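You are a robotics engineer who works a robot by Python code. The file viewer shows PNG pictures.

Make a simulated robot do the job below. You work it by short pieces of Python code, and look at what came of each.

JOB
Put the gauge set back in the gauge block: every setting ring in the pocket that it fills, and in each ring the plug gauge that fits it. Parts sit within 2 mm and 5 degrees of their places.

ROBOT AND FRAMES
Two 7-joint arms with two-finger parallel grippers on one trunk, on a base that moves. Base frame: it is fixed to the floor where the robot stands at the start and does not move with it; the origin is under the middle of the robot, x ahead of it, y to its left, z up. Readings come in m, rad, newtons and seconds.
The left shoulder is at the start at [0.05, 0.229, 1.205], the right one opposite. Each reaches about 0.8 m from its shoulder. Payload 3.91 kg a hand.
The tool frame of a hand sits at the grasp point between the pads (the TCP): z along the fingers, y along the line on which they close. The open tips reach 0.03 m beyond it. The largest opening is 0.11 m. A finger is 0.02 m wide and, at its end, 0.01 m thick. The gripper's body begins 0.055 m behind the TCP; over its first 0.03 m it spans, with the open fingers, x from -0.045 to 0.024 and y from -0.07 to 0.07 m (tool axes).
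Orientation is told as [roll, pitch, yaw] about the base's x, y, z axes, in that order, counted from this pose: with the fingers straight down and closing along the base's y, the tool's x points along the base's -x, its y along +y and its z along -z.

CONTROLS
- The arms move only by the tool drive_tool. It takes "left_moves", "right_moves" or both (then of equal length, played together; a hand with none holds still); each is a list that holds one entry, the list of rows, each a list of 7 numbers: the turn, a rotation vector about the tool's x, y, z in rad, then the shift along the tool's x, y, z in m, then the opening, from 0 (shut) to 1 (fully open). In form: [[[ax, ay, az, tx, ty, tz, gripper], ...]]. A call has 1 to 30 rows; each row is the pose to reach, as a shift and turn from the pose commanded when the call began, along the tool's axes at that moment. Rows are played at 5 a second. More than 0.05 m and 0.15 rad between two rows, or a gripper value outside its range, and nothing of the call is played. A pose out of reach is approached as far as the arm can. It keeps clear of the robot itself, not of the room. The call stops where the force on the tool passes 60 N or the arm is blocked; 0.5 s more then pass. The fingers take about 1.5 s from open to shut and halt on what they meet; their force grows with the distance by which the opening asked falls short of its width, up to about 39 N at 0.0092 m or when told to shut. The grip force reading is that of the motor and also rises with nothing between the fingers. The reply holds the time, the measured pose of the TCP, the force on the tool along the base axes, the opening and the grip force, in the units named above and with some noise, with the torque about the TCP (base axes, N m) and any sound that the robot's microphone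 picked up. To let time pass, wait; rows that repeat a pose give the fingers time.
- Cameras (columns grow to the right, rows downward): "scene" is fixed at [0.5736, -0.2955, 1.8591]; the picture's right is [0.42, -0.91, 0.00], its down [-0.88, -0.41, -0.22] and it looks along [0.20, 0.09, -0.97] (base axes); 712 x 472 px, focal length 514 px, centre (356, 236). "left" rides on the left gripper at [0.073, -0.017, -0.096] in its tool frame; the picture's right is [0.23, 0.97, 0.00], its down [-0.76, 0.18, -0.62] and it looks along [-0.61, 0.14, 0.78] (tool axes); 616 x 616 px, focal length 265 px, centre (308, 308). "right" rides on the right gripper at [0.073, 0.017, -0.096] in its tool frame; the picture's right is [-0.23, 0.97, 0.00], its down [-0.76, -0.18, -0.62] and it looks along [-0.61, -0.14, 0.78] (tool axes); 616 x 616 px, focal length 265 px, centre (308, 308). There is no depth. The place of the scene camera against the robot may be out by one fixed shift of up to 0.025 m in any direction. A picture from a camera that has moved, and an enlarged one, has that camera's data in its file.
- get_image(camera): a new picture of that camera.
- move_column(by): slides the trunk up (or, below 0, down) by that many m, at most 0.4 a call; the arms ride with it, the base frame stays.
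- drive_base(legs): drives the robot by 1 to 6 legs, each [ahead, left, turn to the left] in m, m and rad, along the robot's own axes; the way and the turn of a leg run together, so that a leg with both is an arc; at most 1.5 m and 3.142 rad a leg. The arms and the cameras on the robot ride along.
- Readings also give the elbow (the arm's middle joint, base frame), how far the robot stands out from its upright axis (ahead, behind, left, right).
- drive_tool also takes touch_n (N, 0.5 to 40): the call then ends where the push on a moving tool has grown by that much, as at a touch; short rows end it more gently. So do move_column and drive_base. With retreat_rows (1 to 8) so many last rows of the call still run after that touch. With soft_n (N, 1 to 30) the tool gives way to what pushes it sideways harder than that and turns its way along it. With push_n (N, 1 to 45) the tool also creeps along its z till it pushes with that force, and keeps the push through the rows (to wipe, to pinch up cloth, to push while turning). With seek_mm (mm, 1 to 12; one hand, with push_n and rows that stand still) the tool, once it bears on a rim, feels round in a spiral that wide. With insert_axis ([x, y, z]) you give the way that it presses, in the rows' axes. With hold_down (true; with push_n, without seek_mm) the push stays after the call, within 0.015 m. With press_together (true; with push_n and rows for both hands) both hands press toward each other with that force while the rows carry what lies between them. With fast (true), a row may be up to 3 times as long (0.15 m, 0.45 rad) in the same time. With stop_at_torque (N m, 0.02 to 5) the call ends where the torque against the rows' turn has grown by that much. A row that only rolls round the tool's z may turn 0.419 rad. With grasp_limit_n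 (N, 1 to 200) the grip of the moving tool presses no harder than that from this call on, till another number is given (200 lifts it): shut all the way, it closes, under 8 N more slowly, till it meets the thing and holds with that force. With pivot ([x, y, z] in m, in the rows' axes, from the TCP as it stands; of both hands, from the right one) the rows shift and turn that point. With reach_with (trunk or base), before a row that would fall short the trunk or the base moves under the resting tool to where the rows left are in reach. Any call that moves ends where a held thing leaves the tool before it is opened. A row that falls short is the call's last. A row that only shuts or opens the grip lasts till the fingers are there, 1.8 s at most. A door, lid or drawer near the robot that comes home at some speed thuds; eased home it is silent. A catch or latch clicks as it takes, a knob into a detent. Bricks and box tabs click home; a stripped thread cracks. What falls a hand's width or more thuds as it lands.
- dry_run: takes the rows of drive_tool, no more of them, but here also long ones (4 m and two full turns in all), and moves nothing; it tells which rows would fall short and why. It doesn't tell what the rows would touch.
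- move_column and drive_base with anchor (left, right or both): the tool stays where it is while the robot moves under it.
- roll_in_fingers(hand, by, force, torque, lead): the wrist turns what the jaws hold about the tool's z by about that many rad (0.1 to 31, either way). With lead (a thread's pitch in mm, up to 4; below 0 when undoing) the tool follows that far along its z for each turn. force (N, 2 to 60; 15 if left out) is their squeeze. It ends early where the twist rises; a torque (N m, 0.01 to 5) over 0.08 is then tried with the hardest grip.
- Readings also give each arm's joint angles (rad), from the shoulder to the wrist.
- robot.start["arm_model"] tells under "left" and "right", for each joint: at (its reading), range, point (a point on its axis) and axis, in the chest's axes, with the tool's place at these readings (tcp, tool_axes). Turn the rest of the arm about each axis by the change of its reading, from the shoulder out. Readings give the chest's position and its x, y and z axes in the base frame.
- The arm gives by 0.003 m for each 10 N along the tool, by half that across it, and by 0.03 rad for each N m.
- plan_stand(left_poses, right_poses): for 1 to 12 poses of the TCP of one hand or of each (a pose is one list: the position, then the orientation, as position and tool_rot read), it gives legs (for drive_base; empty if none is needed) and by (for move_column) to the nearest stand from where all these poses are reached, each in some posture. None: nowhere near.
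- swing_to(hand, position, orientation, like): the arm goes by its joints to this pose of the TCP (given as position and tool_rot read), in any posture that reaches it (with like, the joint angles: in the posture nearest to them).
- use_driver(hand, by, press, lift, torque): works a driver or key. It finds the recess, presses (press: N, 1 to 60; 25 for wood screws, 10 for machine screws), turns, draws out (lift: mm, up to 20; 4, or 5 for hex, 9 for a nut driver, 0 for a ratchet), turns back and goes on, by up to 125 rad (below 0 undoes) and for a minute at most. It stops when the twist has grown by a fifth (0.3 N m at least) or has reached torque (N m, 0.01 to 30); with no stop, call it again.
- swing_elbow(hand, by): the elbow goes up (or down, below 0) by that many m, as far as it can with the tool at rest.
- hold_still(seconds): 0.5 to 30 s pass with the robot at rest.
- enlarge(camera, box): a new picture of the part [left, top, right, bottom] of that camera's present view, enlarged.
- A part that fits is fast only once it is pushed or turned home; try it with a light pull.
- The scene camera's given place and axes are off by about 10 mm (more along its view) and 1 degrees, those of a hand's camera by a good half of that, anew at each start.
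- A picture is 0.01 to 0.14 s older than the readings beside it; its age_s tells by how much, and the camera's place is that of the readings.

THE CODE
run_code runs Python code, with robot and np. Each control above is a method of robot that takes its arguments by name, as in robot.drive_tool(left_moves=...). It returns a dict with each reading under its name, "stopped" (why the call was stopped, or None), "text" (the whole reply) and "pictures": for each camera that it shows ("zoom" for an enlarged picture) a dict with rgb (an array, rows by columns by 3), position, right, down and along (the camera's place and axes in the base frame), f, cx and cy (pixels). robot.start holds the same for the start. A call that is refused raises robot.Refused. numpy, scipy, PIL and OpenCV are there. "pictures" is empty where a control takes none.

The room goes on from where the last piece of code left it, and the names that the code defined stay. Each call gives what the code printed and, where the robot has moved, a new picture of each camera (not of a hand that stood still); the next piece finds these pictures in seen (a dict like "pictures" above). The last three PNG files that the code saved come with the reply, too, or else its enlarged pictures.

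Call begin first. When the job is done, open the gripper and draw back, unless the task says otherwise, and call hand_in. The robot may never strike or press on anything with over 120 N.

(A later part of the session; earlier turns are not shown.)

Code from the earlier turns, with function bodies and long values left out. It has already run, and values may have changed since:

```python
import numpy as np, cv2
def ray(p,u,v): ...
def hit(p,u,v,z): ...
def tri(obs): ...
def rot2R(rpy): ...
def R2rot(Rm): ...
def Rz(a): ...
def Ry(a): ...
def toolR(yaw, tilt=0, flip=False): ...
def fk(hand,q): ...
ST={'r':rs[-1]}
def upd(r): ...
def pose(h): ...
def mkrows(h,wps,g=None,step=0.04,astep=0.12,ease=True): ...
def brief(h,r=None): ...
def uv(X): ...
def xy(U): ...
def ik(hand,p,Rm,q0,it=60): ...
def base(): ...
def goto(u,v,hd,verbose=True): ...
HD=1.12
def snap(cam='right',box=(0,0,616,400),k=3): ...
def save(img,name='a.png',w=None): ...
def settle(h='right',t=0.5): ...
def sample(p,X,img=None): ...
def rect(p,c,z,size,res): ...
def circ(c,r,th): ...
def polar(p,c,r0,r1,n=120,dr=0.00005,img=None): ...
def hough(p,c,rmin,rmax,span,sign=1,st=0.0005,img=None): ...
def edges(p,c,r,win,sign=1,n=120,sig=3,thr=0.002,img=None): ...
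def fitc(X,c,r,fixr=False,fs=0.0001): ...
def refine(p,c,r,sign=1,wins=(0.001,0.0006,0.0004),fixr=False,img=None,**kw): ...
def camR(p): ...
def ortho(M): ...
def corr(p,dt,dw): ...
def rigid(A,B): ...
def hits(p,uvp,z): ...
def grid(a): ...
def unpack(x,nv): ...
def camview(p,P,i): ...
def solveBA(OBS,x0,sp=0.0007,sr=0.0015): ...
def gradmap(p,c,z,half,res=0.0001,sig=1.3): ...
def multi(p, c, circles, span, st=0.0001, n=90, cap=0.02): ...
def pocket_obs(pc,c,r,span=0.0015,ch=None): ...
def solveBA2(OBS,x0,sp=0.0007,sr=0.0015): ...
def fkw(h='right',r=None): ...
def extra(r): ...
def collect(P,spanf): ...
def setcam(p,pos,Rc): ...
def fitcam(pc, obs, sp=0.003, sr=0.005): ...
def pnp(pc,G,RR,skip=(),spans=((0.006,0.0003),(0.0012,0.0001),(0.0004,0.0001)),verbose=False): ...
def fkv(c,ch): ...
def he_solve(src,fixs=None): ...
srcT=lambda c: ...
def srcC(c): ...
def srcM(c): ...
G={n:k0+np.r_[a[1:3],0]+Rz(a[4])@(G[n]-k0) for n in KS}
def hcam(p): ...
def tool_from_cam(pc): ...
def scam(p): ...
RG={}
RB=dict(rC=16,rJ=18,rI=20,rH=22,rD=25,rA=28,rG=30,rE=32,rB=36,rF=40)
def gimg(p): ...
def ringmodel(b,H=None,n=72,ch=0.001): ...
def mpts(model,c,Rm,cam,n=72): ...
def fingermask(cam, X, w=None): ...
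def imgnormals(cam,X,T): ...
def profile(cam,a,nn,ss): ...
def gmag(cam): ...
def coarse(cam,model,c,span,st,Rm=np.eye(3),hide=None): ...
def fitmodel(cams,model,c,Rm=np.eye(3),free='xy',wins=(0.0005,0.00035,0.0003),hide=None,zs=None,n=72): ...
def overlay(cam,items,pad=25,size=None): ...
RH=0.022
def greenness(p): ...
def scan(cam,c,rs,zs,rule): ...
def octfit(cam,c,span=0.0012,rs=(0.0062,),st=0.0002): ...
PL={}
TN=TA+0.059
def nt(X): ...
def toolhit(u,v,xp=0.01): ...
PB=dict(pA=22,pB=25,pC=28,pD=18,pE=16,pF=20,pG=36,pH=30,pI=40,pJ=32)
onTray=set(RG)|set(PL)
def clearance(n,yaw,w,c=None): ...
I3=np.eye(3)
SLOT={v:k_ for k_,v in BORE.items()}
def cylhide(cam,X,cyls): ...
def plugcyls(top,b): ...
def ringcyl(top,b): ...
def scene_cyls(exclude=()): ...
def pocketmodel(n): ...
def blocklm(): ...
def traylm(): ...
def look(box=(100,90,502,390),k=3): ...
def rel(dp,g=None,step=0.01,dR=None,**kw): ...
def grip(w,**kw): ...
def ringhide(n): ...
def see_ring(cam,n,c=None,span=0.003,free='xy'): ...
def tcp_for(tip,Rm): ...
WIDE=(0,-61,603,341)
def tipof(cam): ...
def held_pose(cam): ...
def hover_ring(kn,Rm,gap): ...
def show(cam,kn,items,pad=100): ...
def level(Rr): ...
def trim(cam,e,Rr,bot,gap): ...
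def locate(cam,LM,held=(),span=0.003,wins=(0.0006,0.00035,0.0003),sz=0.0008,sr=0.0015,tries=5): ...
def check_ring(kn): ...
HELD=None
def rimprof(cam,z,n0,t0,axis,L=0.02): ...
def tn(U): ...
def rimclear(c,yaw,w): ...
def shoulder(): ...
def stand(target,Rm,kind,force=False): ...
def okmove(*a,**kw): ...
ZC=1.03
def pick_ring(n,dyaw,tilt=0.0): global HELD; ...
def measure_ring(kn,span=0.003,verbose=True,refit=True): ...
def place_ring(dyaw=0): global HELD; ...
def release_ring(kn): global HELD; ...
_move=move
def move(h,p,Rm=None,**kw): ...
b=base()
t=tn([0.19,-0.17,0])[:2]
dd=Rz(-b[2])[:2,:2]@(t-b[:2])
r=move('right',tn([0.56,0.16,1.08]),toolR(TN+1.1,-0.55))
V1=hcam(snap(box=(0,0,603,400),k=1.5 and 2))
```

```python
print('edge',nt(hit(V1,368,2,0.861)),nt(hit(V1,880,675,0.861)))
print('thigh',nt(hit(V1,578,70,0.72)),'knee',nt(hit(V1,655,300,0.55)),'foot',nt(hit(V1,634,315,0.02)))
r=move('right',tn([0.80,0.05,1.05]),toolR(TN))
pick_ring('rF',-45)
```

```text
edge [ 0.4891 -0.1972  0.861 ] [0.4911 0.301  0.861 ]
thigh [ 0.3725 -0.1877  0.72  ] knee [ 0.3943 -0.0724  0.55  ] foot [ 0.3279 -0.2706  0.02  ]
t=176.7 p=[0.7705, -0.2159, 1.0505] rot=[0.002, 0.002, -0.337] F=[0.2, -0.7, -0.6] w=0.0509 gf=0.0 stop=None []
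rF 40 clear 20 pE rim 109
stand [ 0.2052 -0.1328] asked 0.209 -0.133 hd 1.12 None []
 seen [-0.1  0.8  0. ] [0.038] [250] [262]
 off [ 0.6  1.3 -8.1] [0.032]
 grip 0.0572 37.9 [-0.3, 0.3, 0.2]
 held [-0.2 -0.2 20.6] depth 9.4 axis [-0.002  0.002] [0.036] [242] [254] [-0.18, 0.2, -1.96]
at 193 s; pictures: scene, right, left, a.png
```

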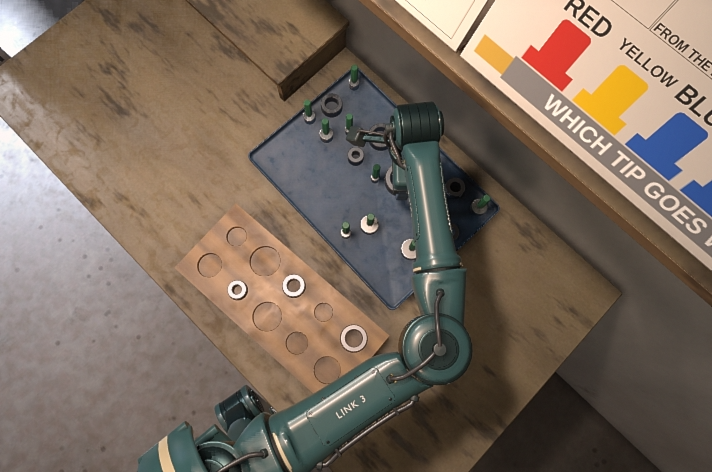

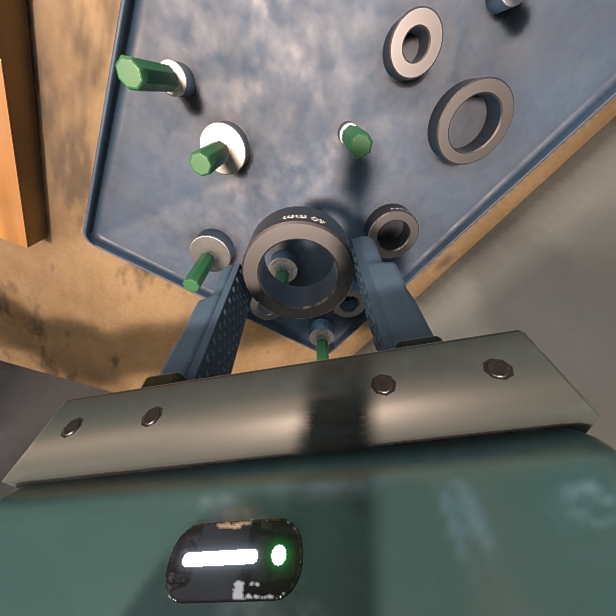

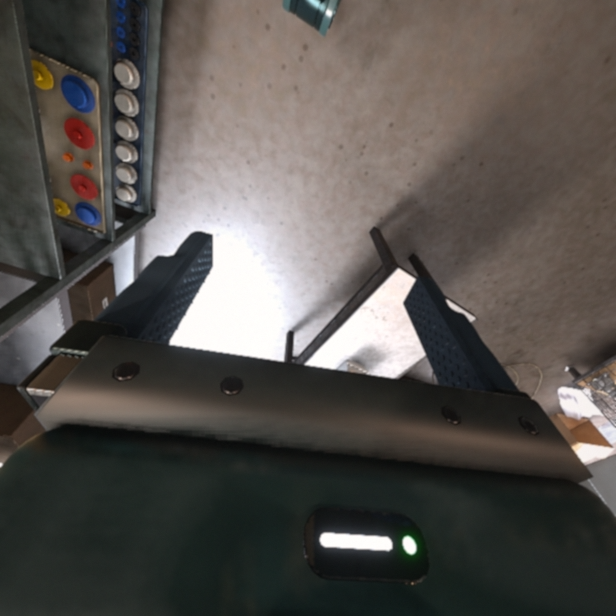

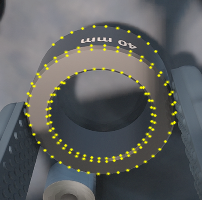

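```python
place_ring()
pick_ring('rI',-65);place_ring()
```

```text
stand [ 0.0412 -0.1416] asked 0.038 -0.139 hd 1.119 None []
 err [ 0.36  0.51 12.55] axis [ 0.001 -0.007] slip [ 0.  0. -0.] shift [ 0.5 -0.5  0.1] rot [ 0.4  1.2 -0.2] fit 0.74 of 750
 err [0.18 0.12 3.04] axis [ 0.    -0.008] slip [0. 0. 0.] shift [-0.1 -0.3  0.2] rot [ 0.9 -0.2 -0.2] fit 0.73 of 706
 stop: stopped in row 8 (right hand): the force on the tool changed by as much as  [0.6743, -0.1022, 0.9218] [0.7, 0.2, 0.6]
 err [-0.08 -0.44 -8.96] axis [-0.002 -0.001] slip [-0.1 -0.   0.1] shift [ 0.8 -0.1  0.1] rot [ 0.1  1.2 -0.3] fit 0.68 of 629
 F [0.52, 0.47, 0.18]
seated k1 40 free fit [-0.09 -0.43 12.73] axis [-0.005  0.005] at 13 mm [-0.19 -0.36] [0.052] [0.053] shift [ 1.  -0.3  0.2] rot [ 0.1  0.9 -0.5] fit 0.72 of 712
rI 20 clear 25 pH rim 8
stand [ 0.2112 -0.243 ] asked 0.22 -0.257 hd 1.124 stopped in leg 1: the robot was blocked (the scanner: something stands in the base's way); the commanded pose is now the measured one ['stops so far: 1']
Traceback (most recent call last):
  File "code46", line 3, in <module>
    pick_ring('rI',-65);place_ring()
    ~~~~~~~~~^^^^^^^^^^
  File "code41", line 38, in pick_ring
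    stand(tcp_for(c,Rg),Rg,'pick')
    ~~~~~^^^^^^^^^^^^^^^^^^^^^^^^^
  File "code41", line 26, in stand
    assert not r['stopped']
           ^^^^^^^^^^^^^^^^
AssertionError
at 216 s; pictures: scene, right, left, a.png
```

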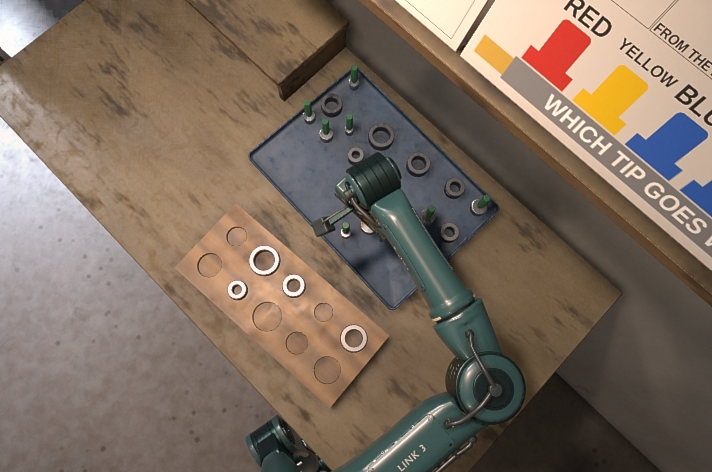

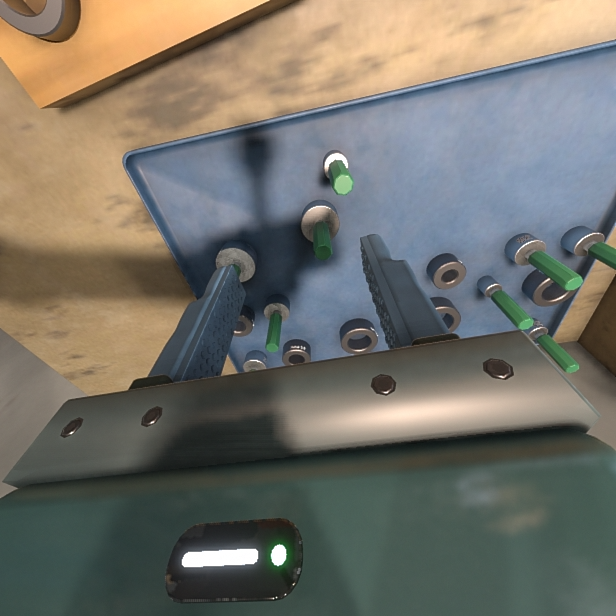

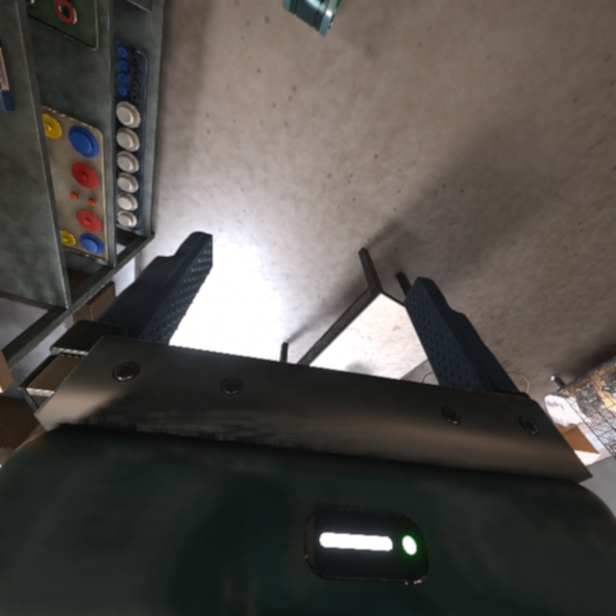

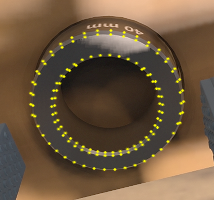

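```python
NMAX=0.195
def stand(target,Rm,kind,force=False):
    w=nt(np.array(target)-Rm[:,2]*0.19);s=shoulder();d=(w-s)[:2];dist=np.linalg.norm(d);br=np.degrees(np.arctan2(d[1],d[0]))
    if not force and 0.36<dist<0.555 and 11<br<60: return False
    if kind=='pick':
        cn=min(NMAX,w[0]-0.233-0.50);dn=w[0]-0.233-cn;ct=w[1]-0.0255-(0.14 if dn<0.53 else 0.09)
    else: cn=w[0]-0.233-0.38;ct=w[1]-0.0255-0.24
    b=base();cur=nt([b[0],b[1],0])
    if np.hypot(cn-cur[0],ct-cur[1])<0.02: return False
    p,Rr=pose('right');pn=nt(p);assert p[2]>1.0,'lift first'
    end=pn[0]+max(0,cn-cur[0])
    if end>0.95: move('right',tn([pn[0]-(end-0.95),pn[1],pn[2]]),verbose=False)
    t=tn([cn,ct,0])[:2];dd=Rz(-b[2])[:2,:2]@(t-b[:2]);dh=HD+0.01-b[2]
    r=upd(robot.drive_base(legs=[[float(dd[0]),float(dd[1]),float(dh) if abs(dh)>0.025 else 0.0]]))
    b=base();print('stand',nt([b[0],b[1],0])[:2],'asked',round(cn,3),round(ct,3),'hd',b[2],r['stopped'],extra(r))
    assert not r['stopped']
    return True
_extra2=extra
def extra(r): return [l for l in _extra2(r) if not l.startswith('stops so far')]
pick_ring('rI',-65);place_ring()
```

```text
rI 20 clear 25 pH rim 8
 seen [1.7 0.4 0. ] [0.023] [249] [258]
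 off [ 0.3  0.4 -7.6] [0.031]
 grip 0.0371 39.0 [0.1, 0.2, 0.3]
 held [-0.2 -0.1 20.5] depth 9.5 axis [0.001 0.002] [0.038] [230] [246] [0.06, 0.06, -1.44]
stand [ 0.0527 -0.0639] asked 0.053 -0.063 hd 1.123 None []
 err [ 1.55 -1.54 12.21] axis [0.004 0.006] slip [ 0.  -0.  -0.1] shift [-0.  -0.8  0.3] rot [-0.2 -0.8 -0.3] fit 0.72 of 698
 err [-0.13  0.16  3.72] axis [0.004 0.006] slip [0. 0. 0.] shift [ 0.5  0.1 -0.3] rot [-0.3 -1.8 -0.2] fit 0.70 of 614
 err [-0.14 -0.51 -8.98] axis [-0.004  0.012] slip [-0.1 -0.   0.1] shift [-0.5  1.1 -1.1] rot [ 0.1  0.7 -0.5] fit 0.68 of 527
 F [-0.42, -0.57, 2.59]
seated k0 20 free fit [-0.2  -0.33 12.79] axis [-0.011  0.009] at 13 mm [-0.3  -0.26] [0.054] [0.054] shift [ 1. -0.  0.] rot [-0.4 -0.  -0.2] fit 0.72 of 638
at 248 s; pictures: scene, right, left, a.png
```

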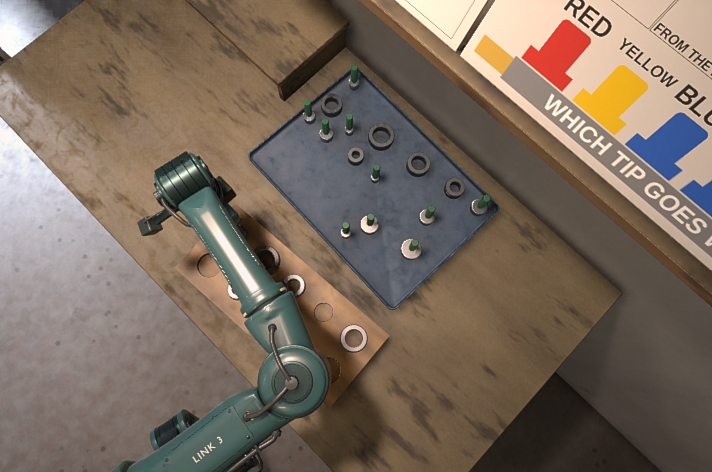

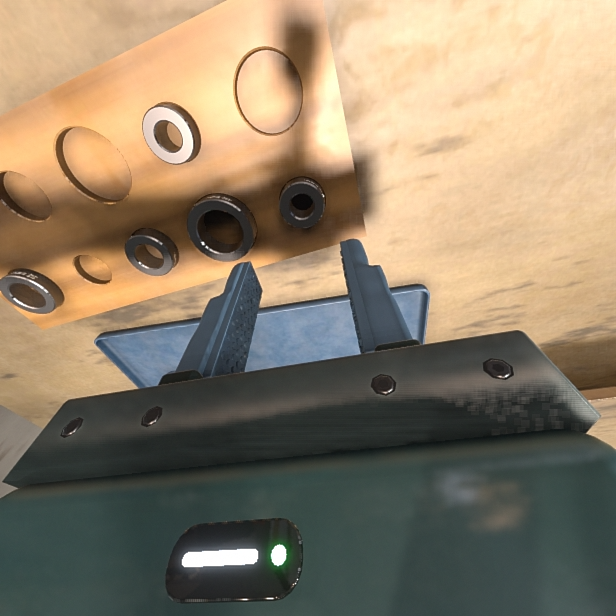

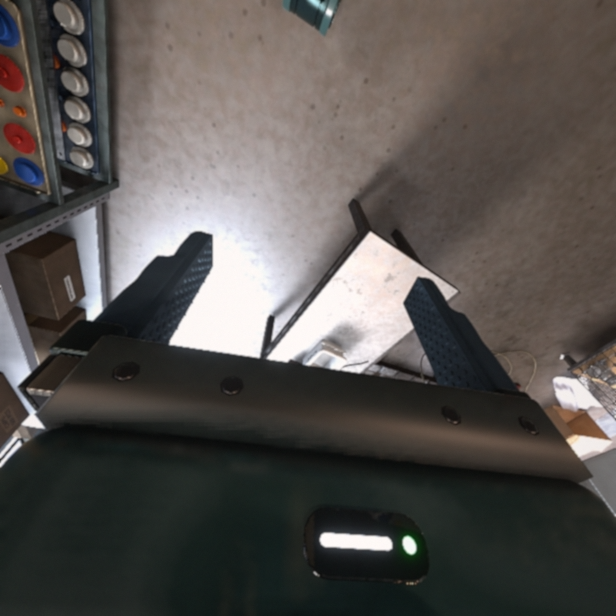

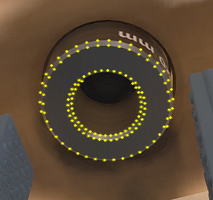

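```python
CURT=[0.0]
def clearance(n,yaw,w,c=None):
    c=RG[n]['c'] if c is None else c;out=[(1,None)];lean=np.tan(CURT[0])
    for m in onTray:
        if m==n: continue
        d=Rz(-yaw)@((RG[m]['c'] if m in RG else PL[m]['c'])-c)
        shapes=[(RB[m]/2000+0.009,0.011,0.011)] if m in RG else [(PB[m]/2000,0.011,0.011),(0.007,0.017,0.064)]
        for r,th,h in shapes:
            dx=max(d[0]-0.011,-d[0]-0.011-h*lean,0);dy=max(abs(d[1])-w/2-th,0)
            out.append((np.hypot(dx,dy)-r,m))
    return min(out,key=lambda o:o[0])
pick_ring('rC',-5);place_ring()
for n,tl in (('rG',0.22),('rB',0.2),('rH',0.27),('rA',0.12)):
    CURT[0]=tl;w=RB[n]/1000+0.029
    print(n,' '.join(f"{int(a)}:{clearance(n,TN+np.radians(a),w)[0]*1000:.0f}/{rimclear(RG[n]['c'],TN+np.radians(a),w)*1000:.0f}" for a in range(-75,31,15)))
```

```text
rC 16 clear 15 pE rim 120
stand [ 0.1882 -0.0062] asked 0.195 -0.009 hd 1.121 None []
 seen [-0.1  0.6  0. ] [0.027] [240] [256]
 off [ 0.1  0.3 -8.3] [0.041]
 grip 0.0331 38.9 [1.1, -0.6, 0.1]
 held [ 0.8 -0.1 20.3] depth 9.7 axis [-0.004 -0.   ] [0.038] [229] [242] [-0.12, -0.18, -1.67]
stand [ 0.0711 -0.2939] asked 0.069 -0.291 hd 1.121 None []
 err [-1.8  -1.39 12.24] axis [ 0.005 -0.001] slip [-0.1 -0.   0.1] shift [-0.6 -0.1  0.3] rot [0.4 1.6 0.5] fit 0.79 of 682
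 err [-0.07 -0.53  3.01] axis [ 0.005 -0.002] slip [0. 0. 0.] shift [ 0.6 -0.3 -0.3] rot [1.1 0.9 0.2] fit 0.76 of 666
 stop: stopped in row 8 (right hand): the force on the tool changed by as much as  [0.6361, -0.2471, 0.9222] [-0.2, 0.0, 1.2]
 err [ 0.52  0.04 -8.82] axis [0.001 0.011] slip [-0.1 -0.   0.1] shift [ 0.4 -0.6 -0.4] rot [1.4 0.5 0.6] fit 0.76 of 641
 F [-0.2, 0.26, -0.01]
seated k3 16 free fit [ 0.63  0.18 12.82] axis [-0.01   0.008] at 13 mm [0.54 0.24] [0.052] [0.055] shift [ 1.1 -0.2 -0.4] rot [1.3 0.1 0.6] fit 0.77 of 651
rG -75:37/16 -60:47/18 -45:39/23 -30:31/30 -15:28/39 0:28/46 15:28/36 30:27/27
rB -75:34/28 -60:34/30 -45:34/35 -30:29/43 -15:18/53 0:7/60 15:9/49 30:11/40
rH -75:31/2 -60:27/3 -45:21/7 -30:13/13 -15:9/21 0:10/27 15:9/18 30:7/11
rA -75:3/12 -60:13/4 -45:13/-2 -30:11/-5 -15:15/-6 0:14/-5 15:12/-6 30:12/-4
at 282 s; pictures: scene, right, left, a.png
```

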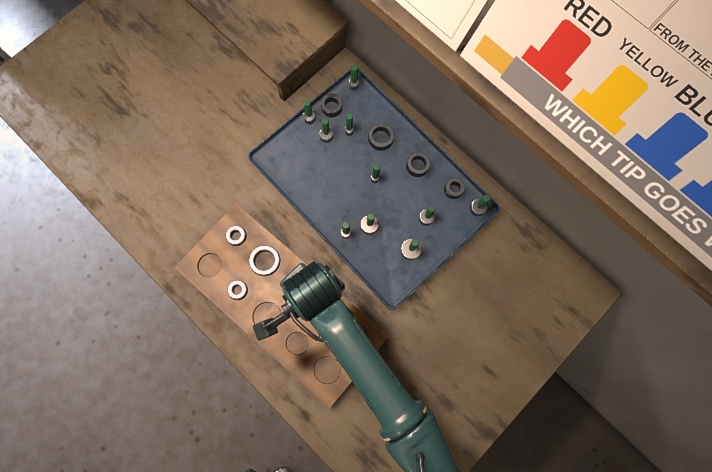

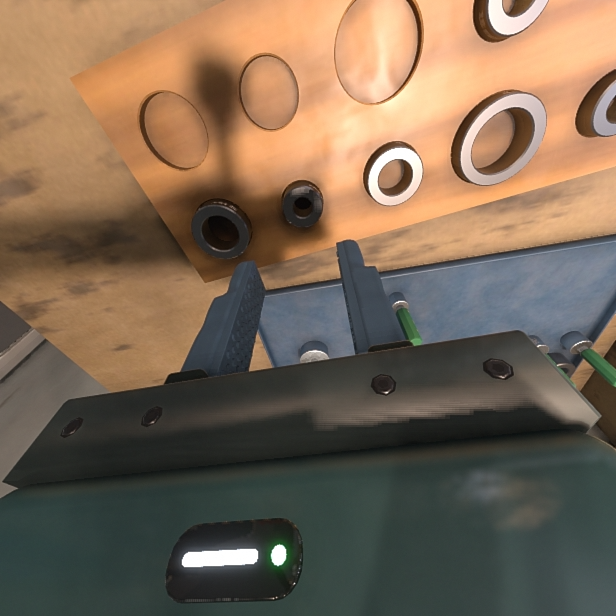

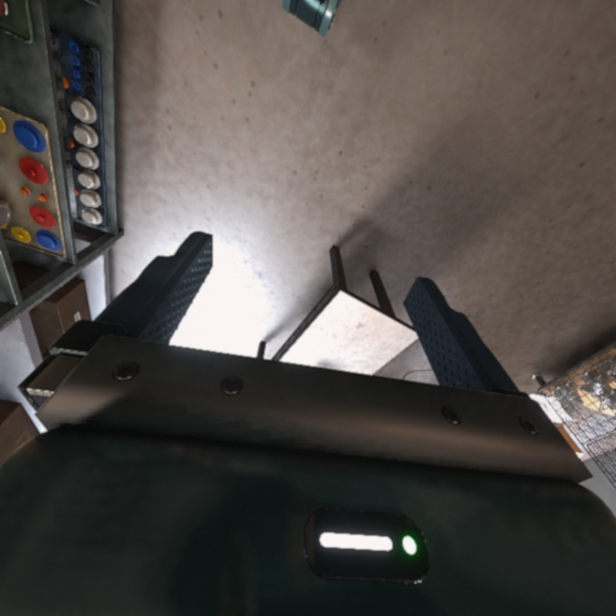

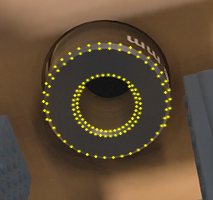

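```python
r=move('right',tn([0.80,-0.08,1.16]),toolR(TN+0.15,1.05));settle()
W2=hcam(snap(box=(0,0,603,400),k=2))
r=move('right',tn([0.80,-0.08,1.05]),toolR(TN+0.15,1.15));settle()
W3=hcam(snap(box=(0,0,603,400),k=2))
save(np.hstack([W2['rgb'][:,300:1000],W3['rgb'][:,300:1000]]))
```

```text
t=284.8 p=[0.7304, -0.3398, 1.1602] rot=[-0.002, -1.053, -0.179] F=[0.3, -0.3, 0.4] w=0.0419 gf=0.0 stop=None []
t=286.7 p=[0.7299, -0.3386, 1.0485] rot=[0.007, -1.149, -0.191] F=[-0.1, 0.0, 0.0] w=0.0419 gf=0.0 stop=None []
at 287 s; pictures: scene, right, a.png
```

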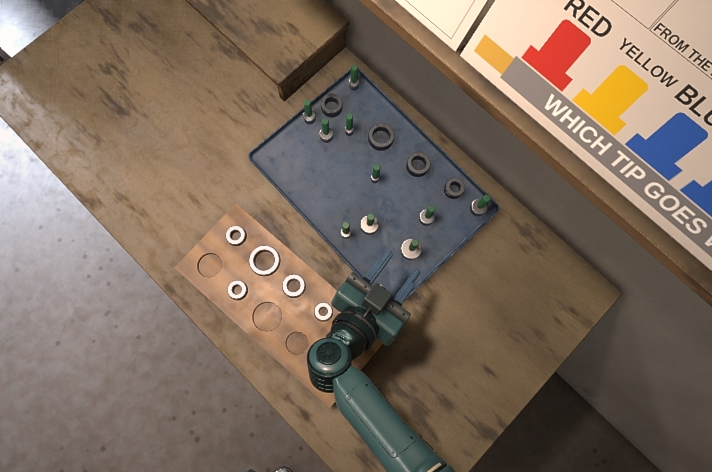

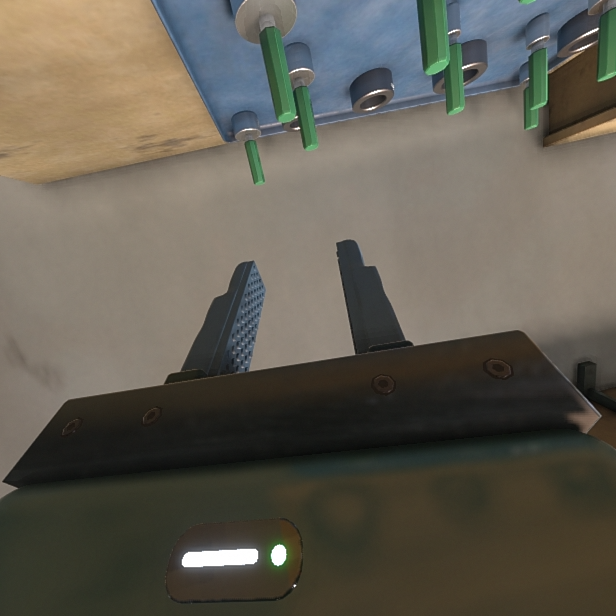

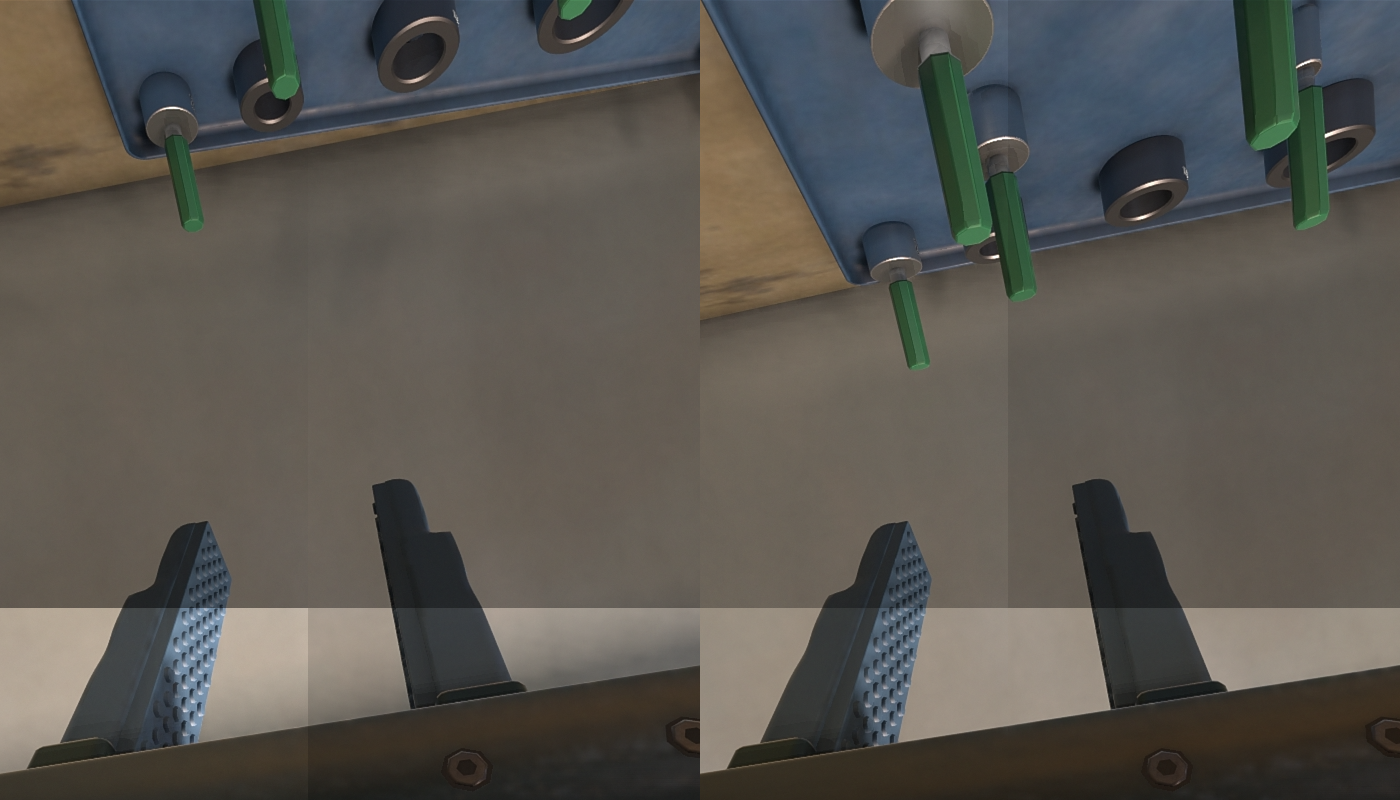

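```python
r=move('right',tn([0.80,-0.05,1.12]),toolR(TN+0.3,1.65));settle()
W4=hcam(snap(box=(0,0,603,400),k=2))
save(W4['rgb'][::-1,::-1]);print(W4['position'],ST['r']['right_joint angles'])
```

```text
t=289.9 p=[0.7359, -0.3104, 1.1218] rot=[3.095, -1.479, 3.118] F=[0.6, -0.5, -0.5] w=0.0419 gf=0.0 stop=None []
[ 0.6488 -0.2827  1.0445] [-0.632, 2.555, -0.778, 2.004, -2.868, 1.339, 0.014]
at 290 s; pictures: scene, right, a.png
```

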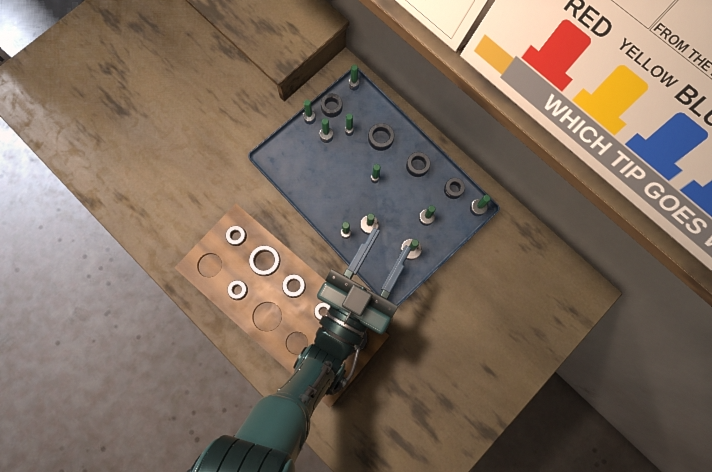

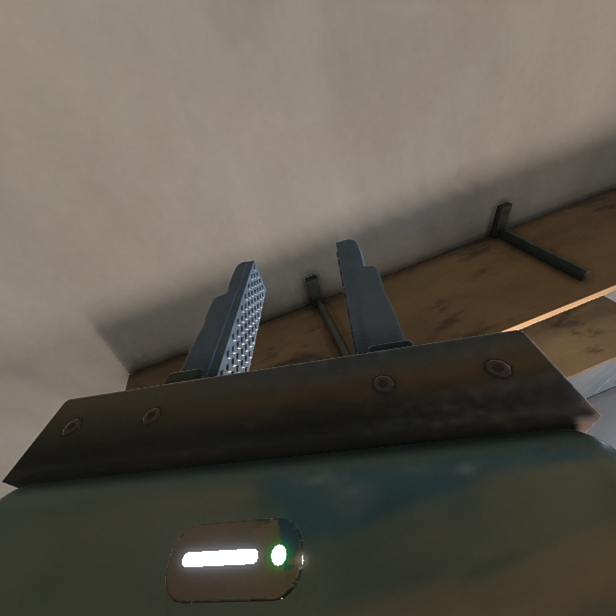

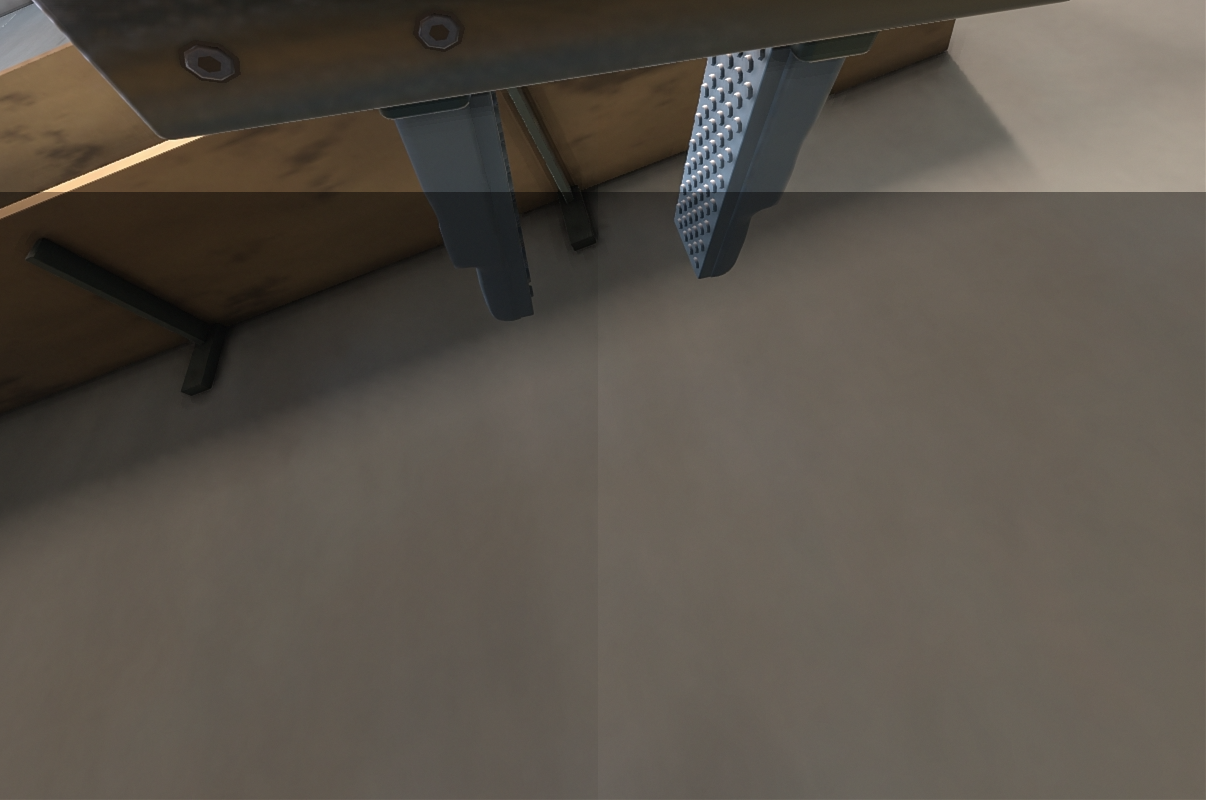

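```python
def wallhit(cam,u,v,n0=1.13):
    d=ray(cam,u,v);o=cam['position'];return nt(o+d*(n0-nt(o)[0])/nt(d)[0])
for nm,(u,v) in dict(under=(410,263),br1=(312,276),br2=(504,204)).items(): print(nm,wallhit(W4,2*u,2*v))
zz=wallhit(W4,820,526)[2];print('front',nt(hit(W4,2*560,2*312,zz)))
print(ST['r']['right_elbow'])
r=move('right',tn([0.80,-0.02,1.14]),toolR(TN+0.2,0.9));print(r['right_joint angles'],r['right_elbow'])
r=move('right',tn([0.78,0.0,1.05]),toolR(TN,0.2));print(r['right_joint angles'],r['right_elbow'])
```

```text
under [1.13   0.2203 1.4193]
br1 [1.13   0.0047 1.3586]
br2 [1.13   0.4322 1.3598]
front [0.8959 0.3327 1.4193]
[0.4327, -0.2903, 1.3843]
t=291.0 p=[0.7349, -0.3082, 1.1254] rot=[-3.125, -1.507, 3.048] F=[0.3, 0.6, -0.7] w=0.0419 gf=0.0 stop=None ['right hand out of reach, approached as far as the arm can: row 2 (row 2: joint 2, 5 at its end (1 is at the shoulder); short by 0.004 m and 0.087 rad)']
[-0.614, 2.571, -0.782, 2.009, -2.854, 1.299, -0.002] [0.4311, -0.2876, 1.3879]
t=294.5 p=[0.7379, -0.2576, 1.0488] rot=[-0.001, -0.198, -0.338] F=[-0.2, 0.0, -0.4] w=0.0419 gf=0.1 stop=None []
[-0.288, 2.065, -0.255, 1.262, -1.096, 1.145, -2.028] [0.4745, -0.4231, 1.3203]
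at 294 s; pictures: scene, right
```

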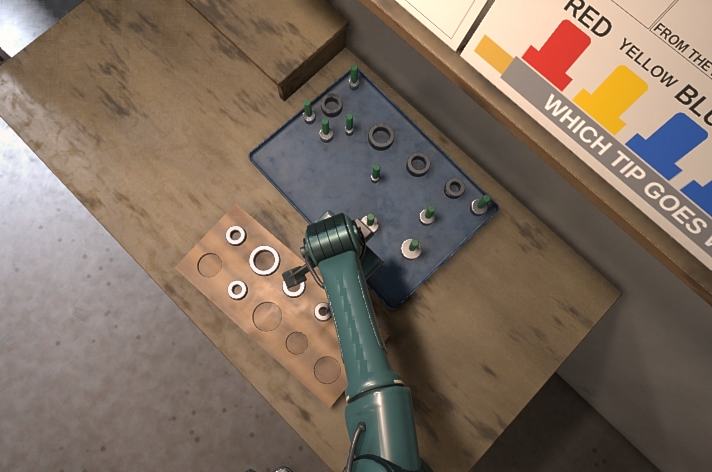

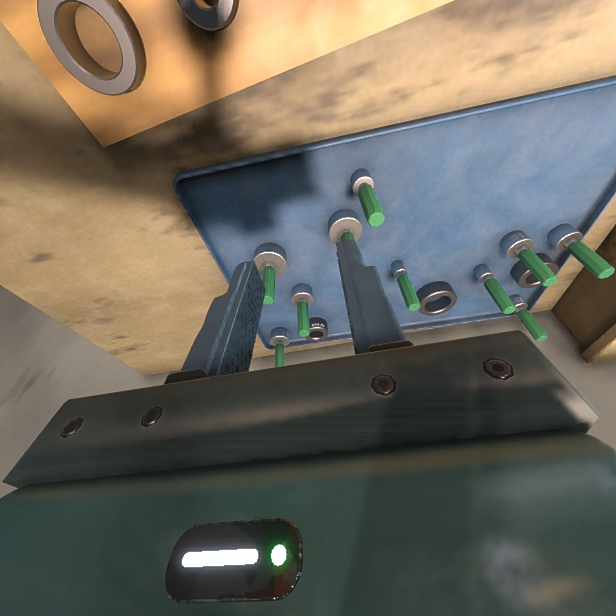

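```python
r=upd(robot.swing_elbow(hand='right',by=-0.05));print(r['right_joint angles'],r['right_elbow'],r['stopped'],extra(r))
CURT[0]=0.22;pick_ring('rG',-5,0.22);print(ST['r']['right_joint angles'],ST['r']['right_elbow'],ST['r']['chest position'])
```

```text
[-0.211, 1.883, -0.065, 1.264, -1.377, 1.325, -1.96] [0.485, -0.4454, 1.277] None []
rG 30 clear 27 rH rim 46
stand [ 0.199  -0.0541] asked 0.195 -0.06 hd 1.124 None []
 seen [-0.1  0.7  0. ] [0.041] [218] [240]
 off [ 0.   2.6 -8.9] [0.029]
 off [-0.4 -0.2 -5.5] [0.031]
 grip 0.0473 38.8 [0.5, -0.4, -0.3]
 held [-1.5 -0.1 23.1] depth 7.1 axis [0.    0.003] [0.038] [238] [249] [0.19, -0.3, -1.73]
[0.403, 1.901, -0.958, 0.956, -1.152, 1.166, -2.436] [0.6581, -0.3201, 1.2717] [0.168, -0.1173, 1.1895]
at 313 s; pictures: scene, right, left, a.png
```

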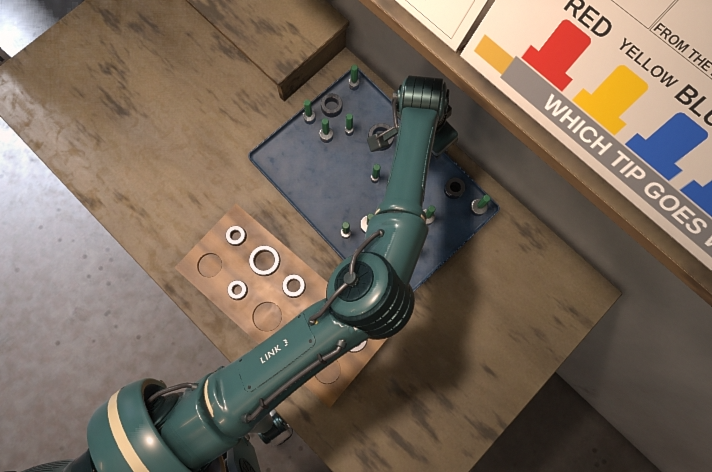

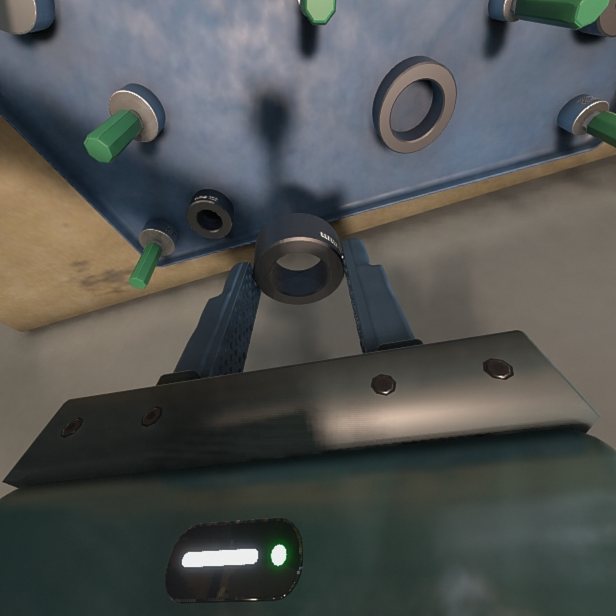

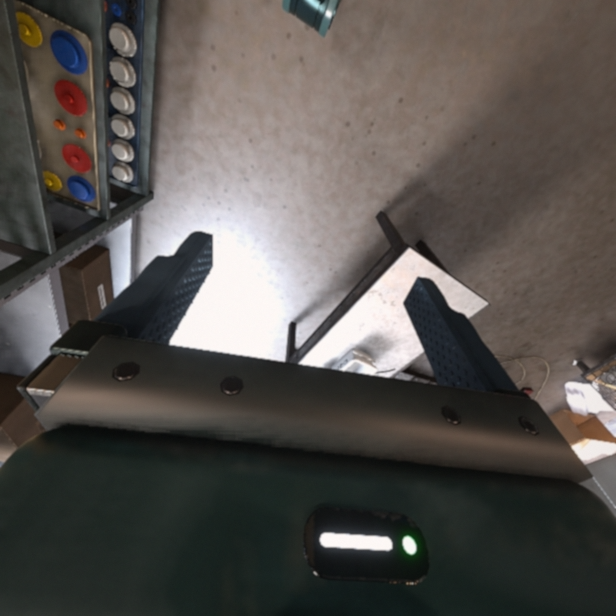

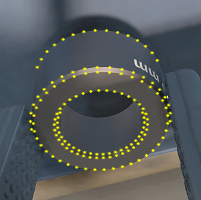

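```python
place_ring()
CURT[0]=0.2;pick_ring('rB',-20,0.2);place_ring()
```

```text
stand [-0.0559 -0.3678] asked -0.05 -0.372 hd 1.122 None []
 err [ 0.46 -0.74 12.19] axis [0.006 0.005] slip [-0. -0. -0.] shift [-0.1  0.3 -0.1] rot [-0.2  0.7 -2.2] fit 0.91 of 614
 err [0.46 0.5  3.63] axis [0.007 0.005] slip [0. 0. 0.] shift [-0.   0.7 -0.3] rot [-0.5  0.2 -1. ] fit 0.89 of 497
 stop: stopped in row 8 (right hand): the force on the tool changed by as much as  [0.5366, -0.2986, 0.9233] [-0.3, -0.8, -0.3]
 err [ 0.28 -0.05 -8.75] axis [0.005 0.003] slip [ 0.  0. -0.] shift [-0.4 -0.6 -0.4] rot [-0.9  0.8 -1.5] fit 0.92 of 261
 F [-0.07, -0.73, 0.19]
seated k9 30 free fit [ 0.38 -0.06 13.02] axis [-0.    -0.004] at 13 mm [ 0.39 -0.06] [0.055] [0.052] shift [-0.2  0.3 -0.2] rot [-1.3  0.6 -2.5] fit 0.88 of 552
rB 36 clear 22 pD rim 49
stand [0.1955 0.0471] asked 0.195 0.048 hd 1.117 None []
 seen [-0.2  0.6  0. ] [0.052] [226] [243]
 off [ 0.6  0.3 -8.8] [0.032]
 grip 0.0533 39.2 [0.1, 0.0, 0.7]
 held [-1.8 -0.2 21.9] depth 8.3 axis [-0.    -0.002] [0.037] [232] [250] [-0.06, 0.37, -2.21]
stand [-0.058  -0.2209] asked -0.056 -0.22 hd 1.118 None []
 err [ 0.83 -0.19 13.32] axis [-0.008 -0.004] slip [-0. -0.  0.] shift [-0.   0.1  0.5] rot [ 0.6  2.1 -0.2] fit 0.85 of 966
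 err [-0.4   0.04  4.09] axis [-0.007 -0.004] slip [0. 0. 0.] shift [0.7 0.3 0.1] rot [-0.   2.4 -0.3] fit 0.84 of 775
 stop: stopped in row 8 (right hand): the force on the tool changed by as much as  [0.5759, -0.1525, 0.9229] [-0.2, -0.3, -0.4]
 err [ 0.18 -0.27 -8.78] axis [-0.001 -0.006] slip [ 0.   0.  -0.1] shift [ 0.  -0.2 -0.3] rot [1.2 2.8 0.5] fit 0.85 of 494
 F [0.44, -0.13, 0.59]
seated k7 36 free fit [ 0.33 -0.42 12.91] axis [ 0.    -0.002] at 13 mm [ 0.28 -0.38] [0.052] [0.054] shift [-0.3 -0.3  0. ] rot [ 1.1  1.9 -0.3] fit 0.85 of 915
at 368 s; pictures: scene, right, left, a.png
```

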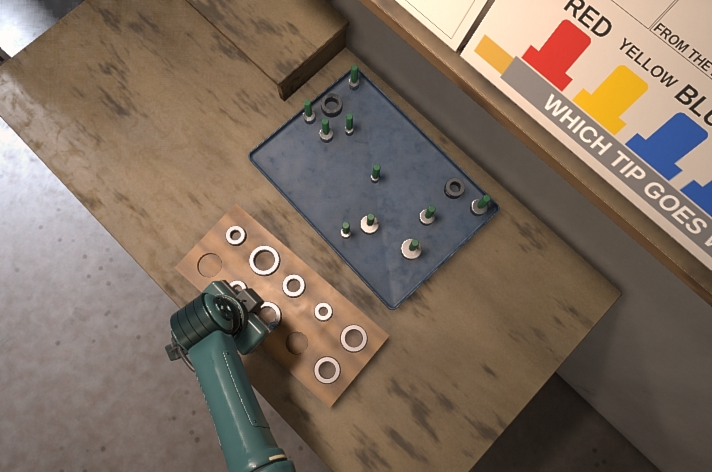

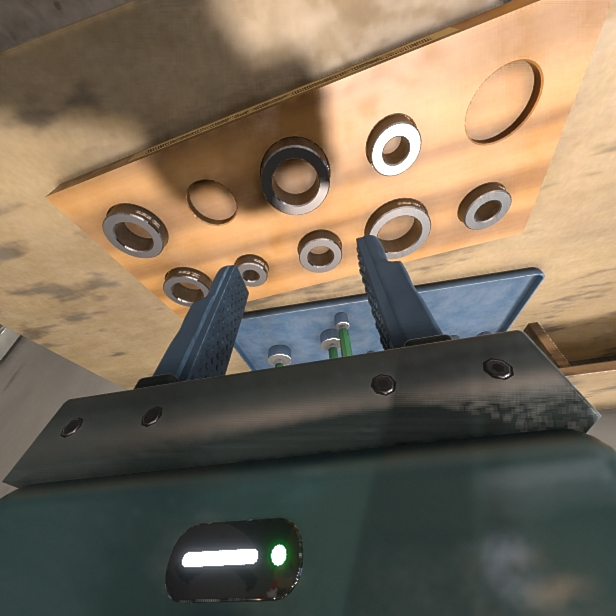

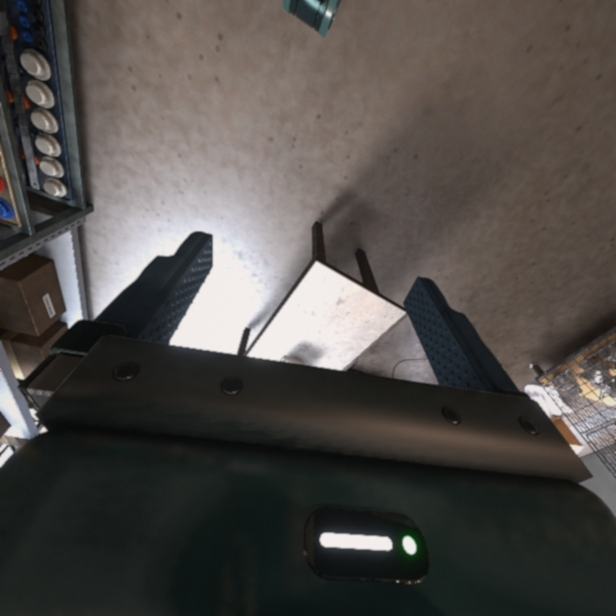

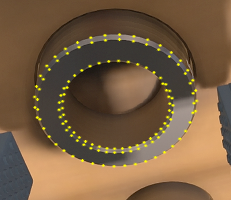

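```python
CURT[0]=0.27;pick_ring('rH',-24,0.27);place_ring()
CURT[0]=0.0;w=0.057
print(' '.join(f"{int(a)}:{clearance('rA',TN+np.radians(a),w)[0]*1000:.0f}{clearance('rA',TN+np.radians(a),w)[1]}/{rimclear(RG['rA']['c'],TN+np.radians(a),w)*1000:.0f}" for a in range(-80,-50,3)))
```

```text
rH 22 clear 10 pJ rim 16
stand [ 0.1971 -0.1261] asked 0.195 -0.128 hd 1.116 None []
 seen [0.5 0.8 0. ] [0.038] [227] [238]
 off [-0.6  0.5 -8.8] [0.029]
 grip 0.0392 39.0 [0.1, -0.8, 0.0]
 held [-1.7 -0.1 21.8] depth 8.3 axis [0.    0.001] [0.025] [239] [248] [0.05, -0.32, -1.49]
stand [-0.0652 -0.3014] asked -0.066 -0.296 hd 1.119 None []
 err [-0.53 -0.57 12.01] axis [-0.003 -0.001] slip [-0.1 -0.   0. ] shift [ 0.5 -0.2 -0.7] rot [-0.3 -0.4 -1.5] fit 0.82 of 985
 err [-0.29 -0.28  3.26] axis [-0.003 -0.001] slip [0. 0. 0.] shift [ 0.4 -0.  -0.4] rot [-0.9  0.2 -1.4] fit 0.80 of 809
 stop: stopped in row 8 (right hand): the force on the tool changed by as much as  [0.5556, -0.2265, 0.9207] [-0.2, 0.3, 1.0]
 err [ 0.07  0.05 -8.83] axis [ 0.002 -0.002] slip [ 0.1  0.  -0.2] shift [-0.4  0.5  0.9] rot [-0.8  0.5 -2. ] fit 0.79 of 457
 F [-0.08, 0.08, 0.35]
seated k8 22 free fit [ 0.31 -0.1  12.97] axis [ 0.001 -0.003] at 13 mm [ 0.29 -0.08] [0.041] [0.047] shift [-0.5 -0.1  0.1] rot [-0.3  1.4 -1.6] fit 0.81 of 922
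-80:4pB/16 -77:5pB/14 -74:7pB/12 -71:9pB/10 -68:11pB/8 -65:12pC/7 -62:13pC/5 -59:13pC/4 -56:14pC/2 -53:14pC/1
at 404 s; pictures: scene, right, left, a.png
```

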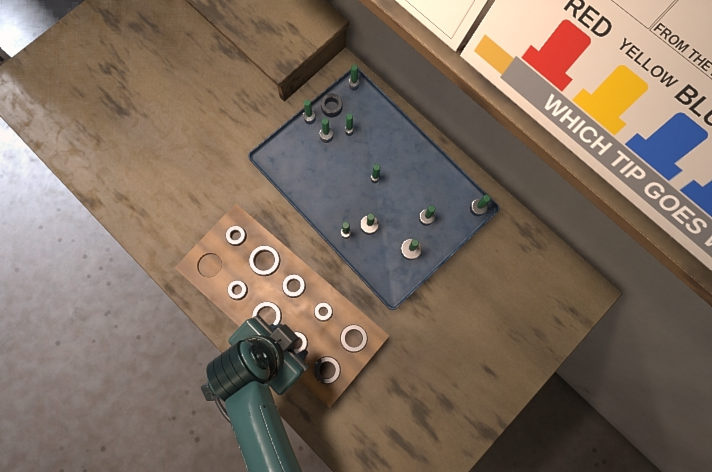

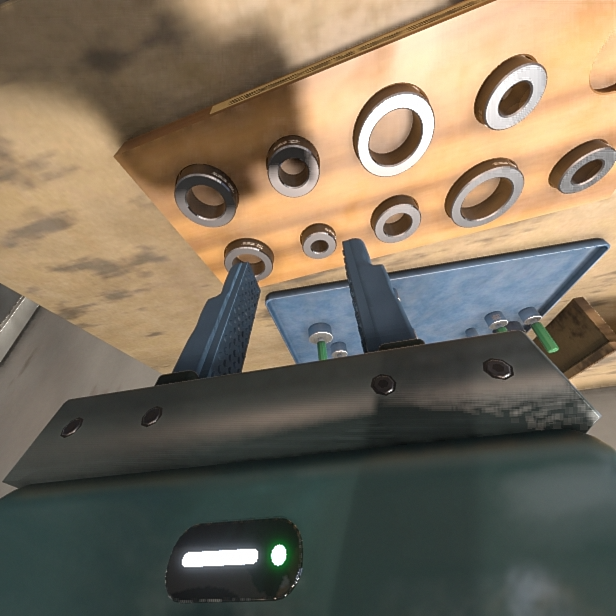

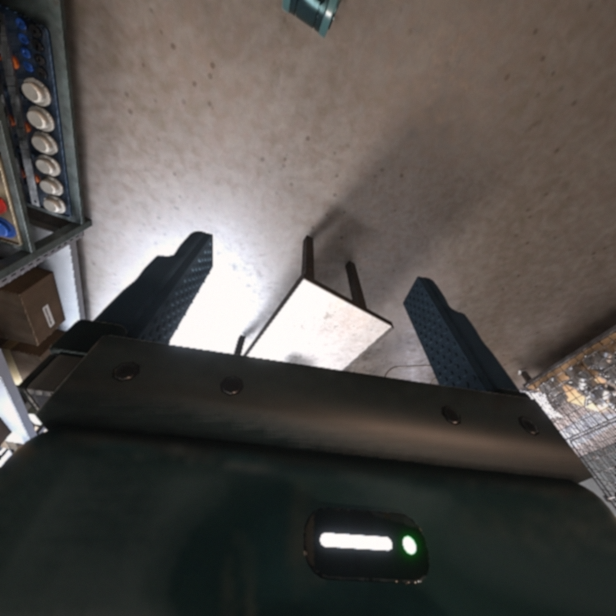

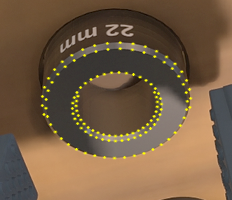

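```python
pick_ring('rA',-68,0.0);print(ST['r']['right_joint angles']);place_ring()
```

```text
rA 28 clear 11 pB rim 8
stand [0.1954 0.1709] asked 0.195 0.158 hd 1.113 None []
 seen [-0.7  0.7  0. ] [0.055] [232] [264]
 off [-0.1 -0.3 -9.3] [0.039]
 grip 0.0451 38.8 [-0.1, 0.3, 3.2]
 held [ 0.7 -0.2 20.9] depth 9.1 axis [ 0.001 -0.003] [0.043] [229] [252] [0.18, 0.07, -2.1]
[0.173, 1.859, -0.768, 0.792, -0.946, 1.391, -1.482]
stand [-0.027  -0.0647] asked -0.022 -0.068 hd 1.109 None []
 err [ 1.19 -0.14 13.34] axis [ 0.    -0.008] slip [-0. -0. -0.] shift [ 0.8  0.  -0. ] rot [-0.1 -0.1  0.3] fit 0.83 of 439
 err [-0.61  0.04  2.86] axis [ 0.    -0.008] slip [0. 0. 0.] shift [ 0.7 -1.  -0.6] rot [-0.9  0.3  1.8] fit 0.77 of 284
 stop: stopped in row 8 (right hand): the force on the tool changed by as much as  [0.6222, -0.0086, 0.9228] [0.1, 0.1, 0.2]
 err [-0.03 -0.32 -8.94] axis [-0.007 -0.002] slip [-0.1 -0.   0.2] shift [ 0.  -0.1 -0.5] rot [-0.3  0.5  1.3] fit 0.76 of 264
 F [-0.1, -0.01, 0.58]
seated k5 28 free fit [-0.08 -0.36 12.77] axis [-0.01   0.006] at 13 mm [-0.17 -0.28] [0.054] [0.058] shift [ 0.8  0.4 -0.7] rot [0.1 0.1 0.6] fit 0.79 of 360
at 442 s; pictures: scene, right, left, a.png
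```

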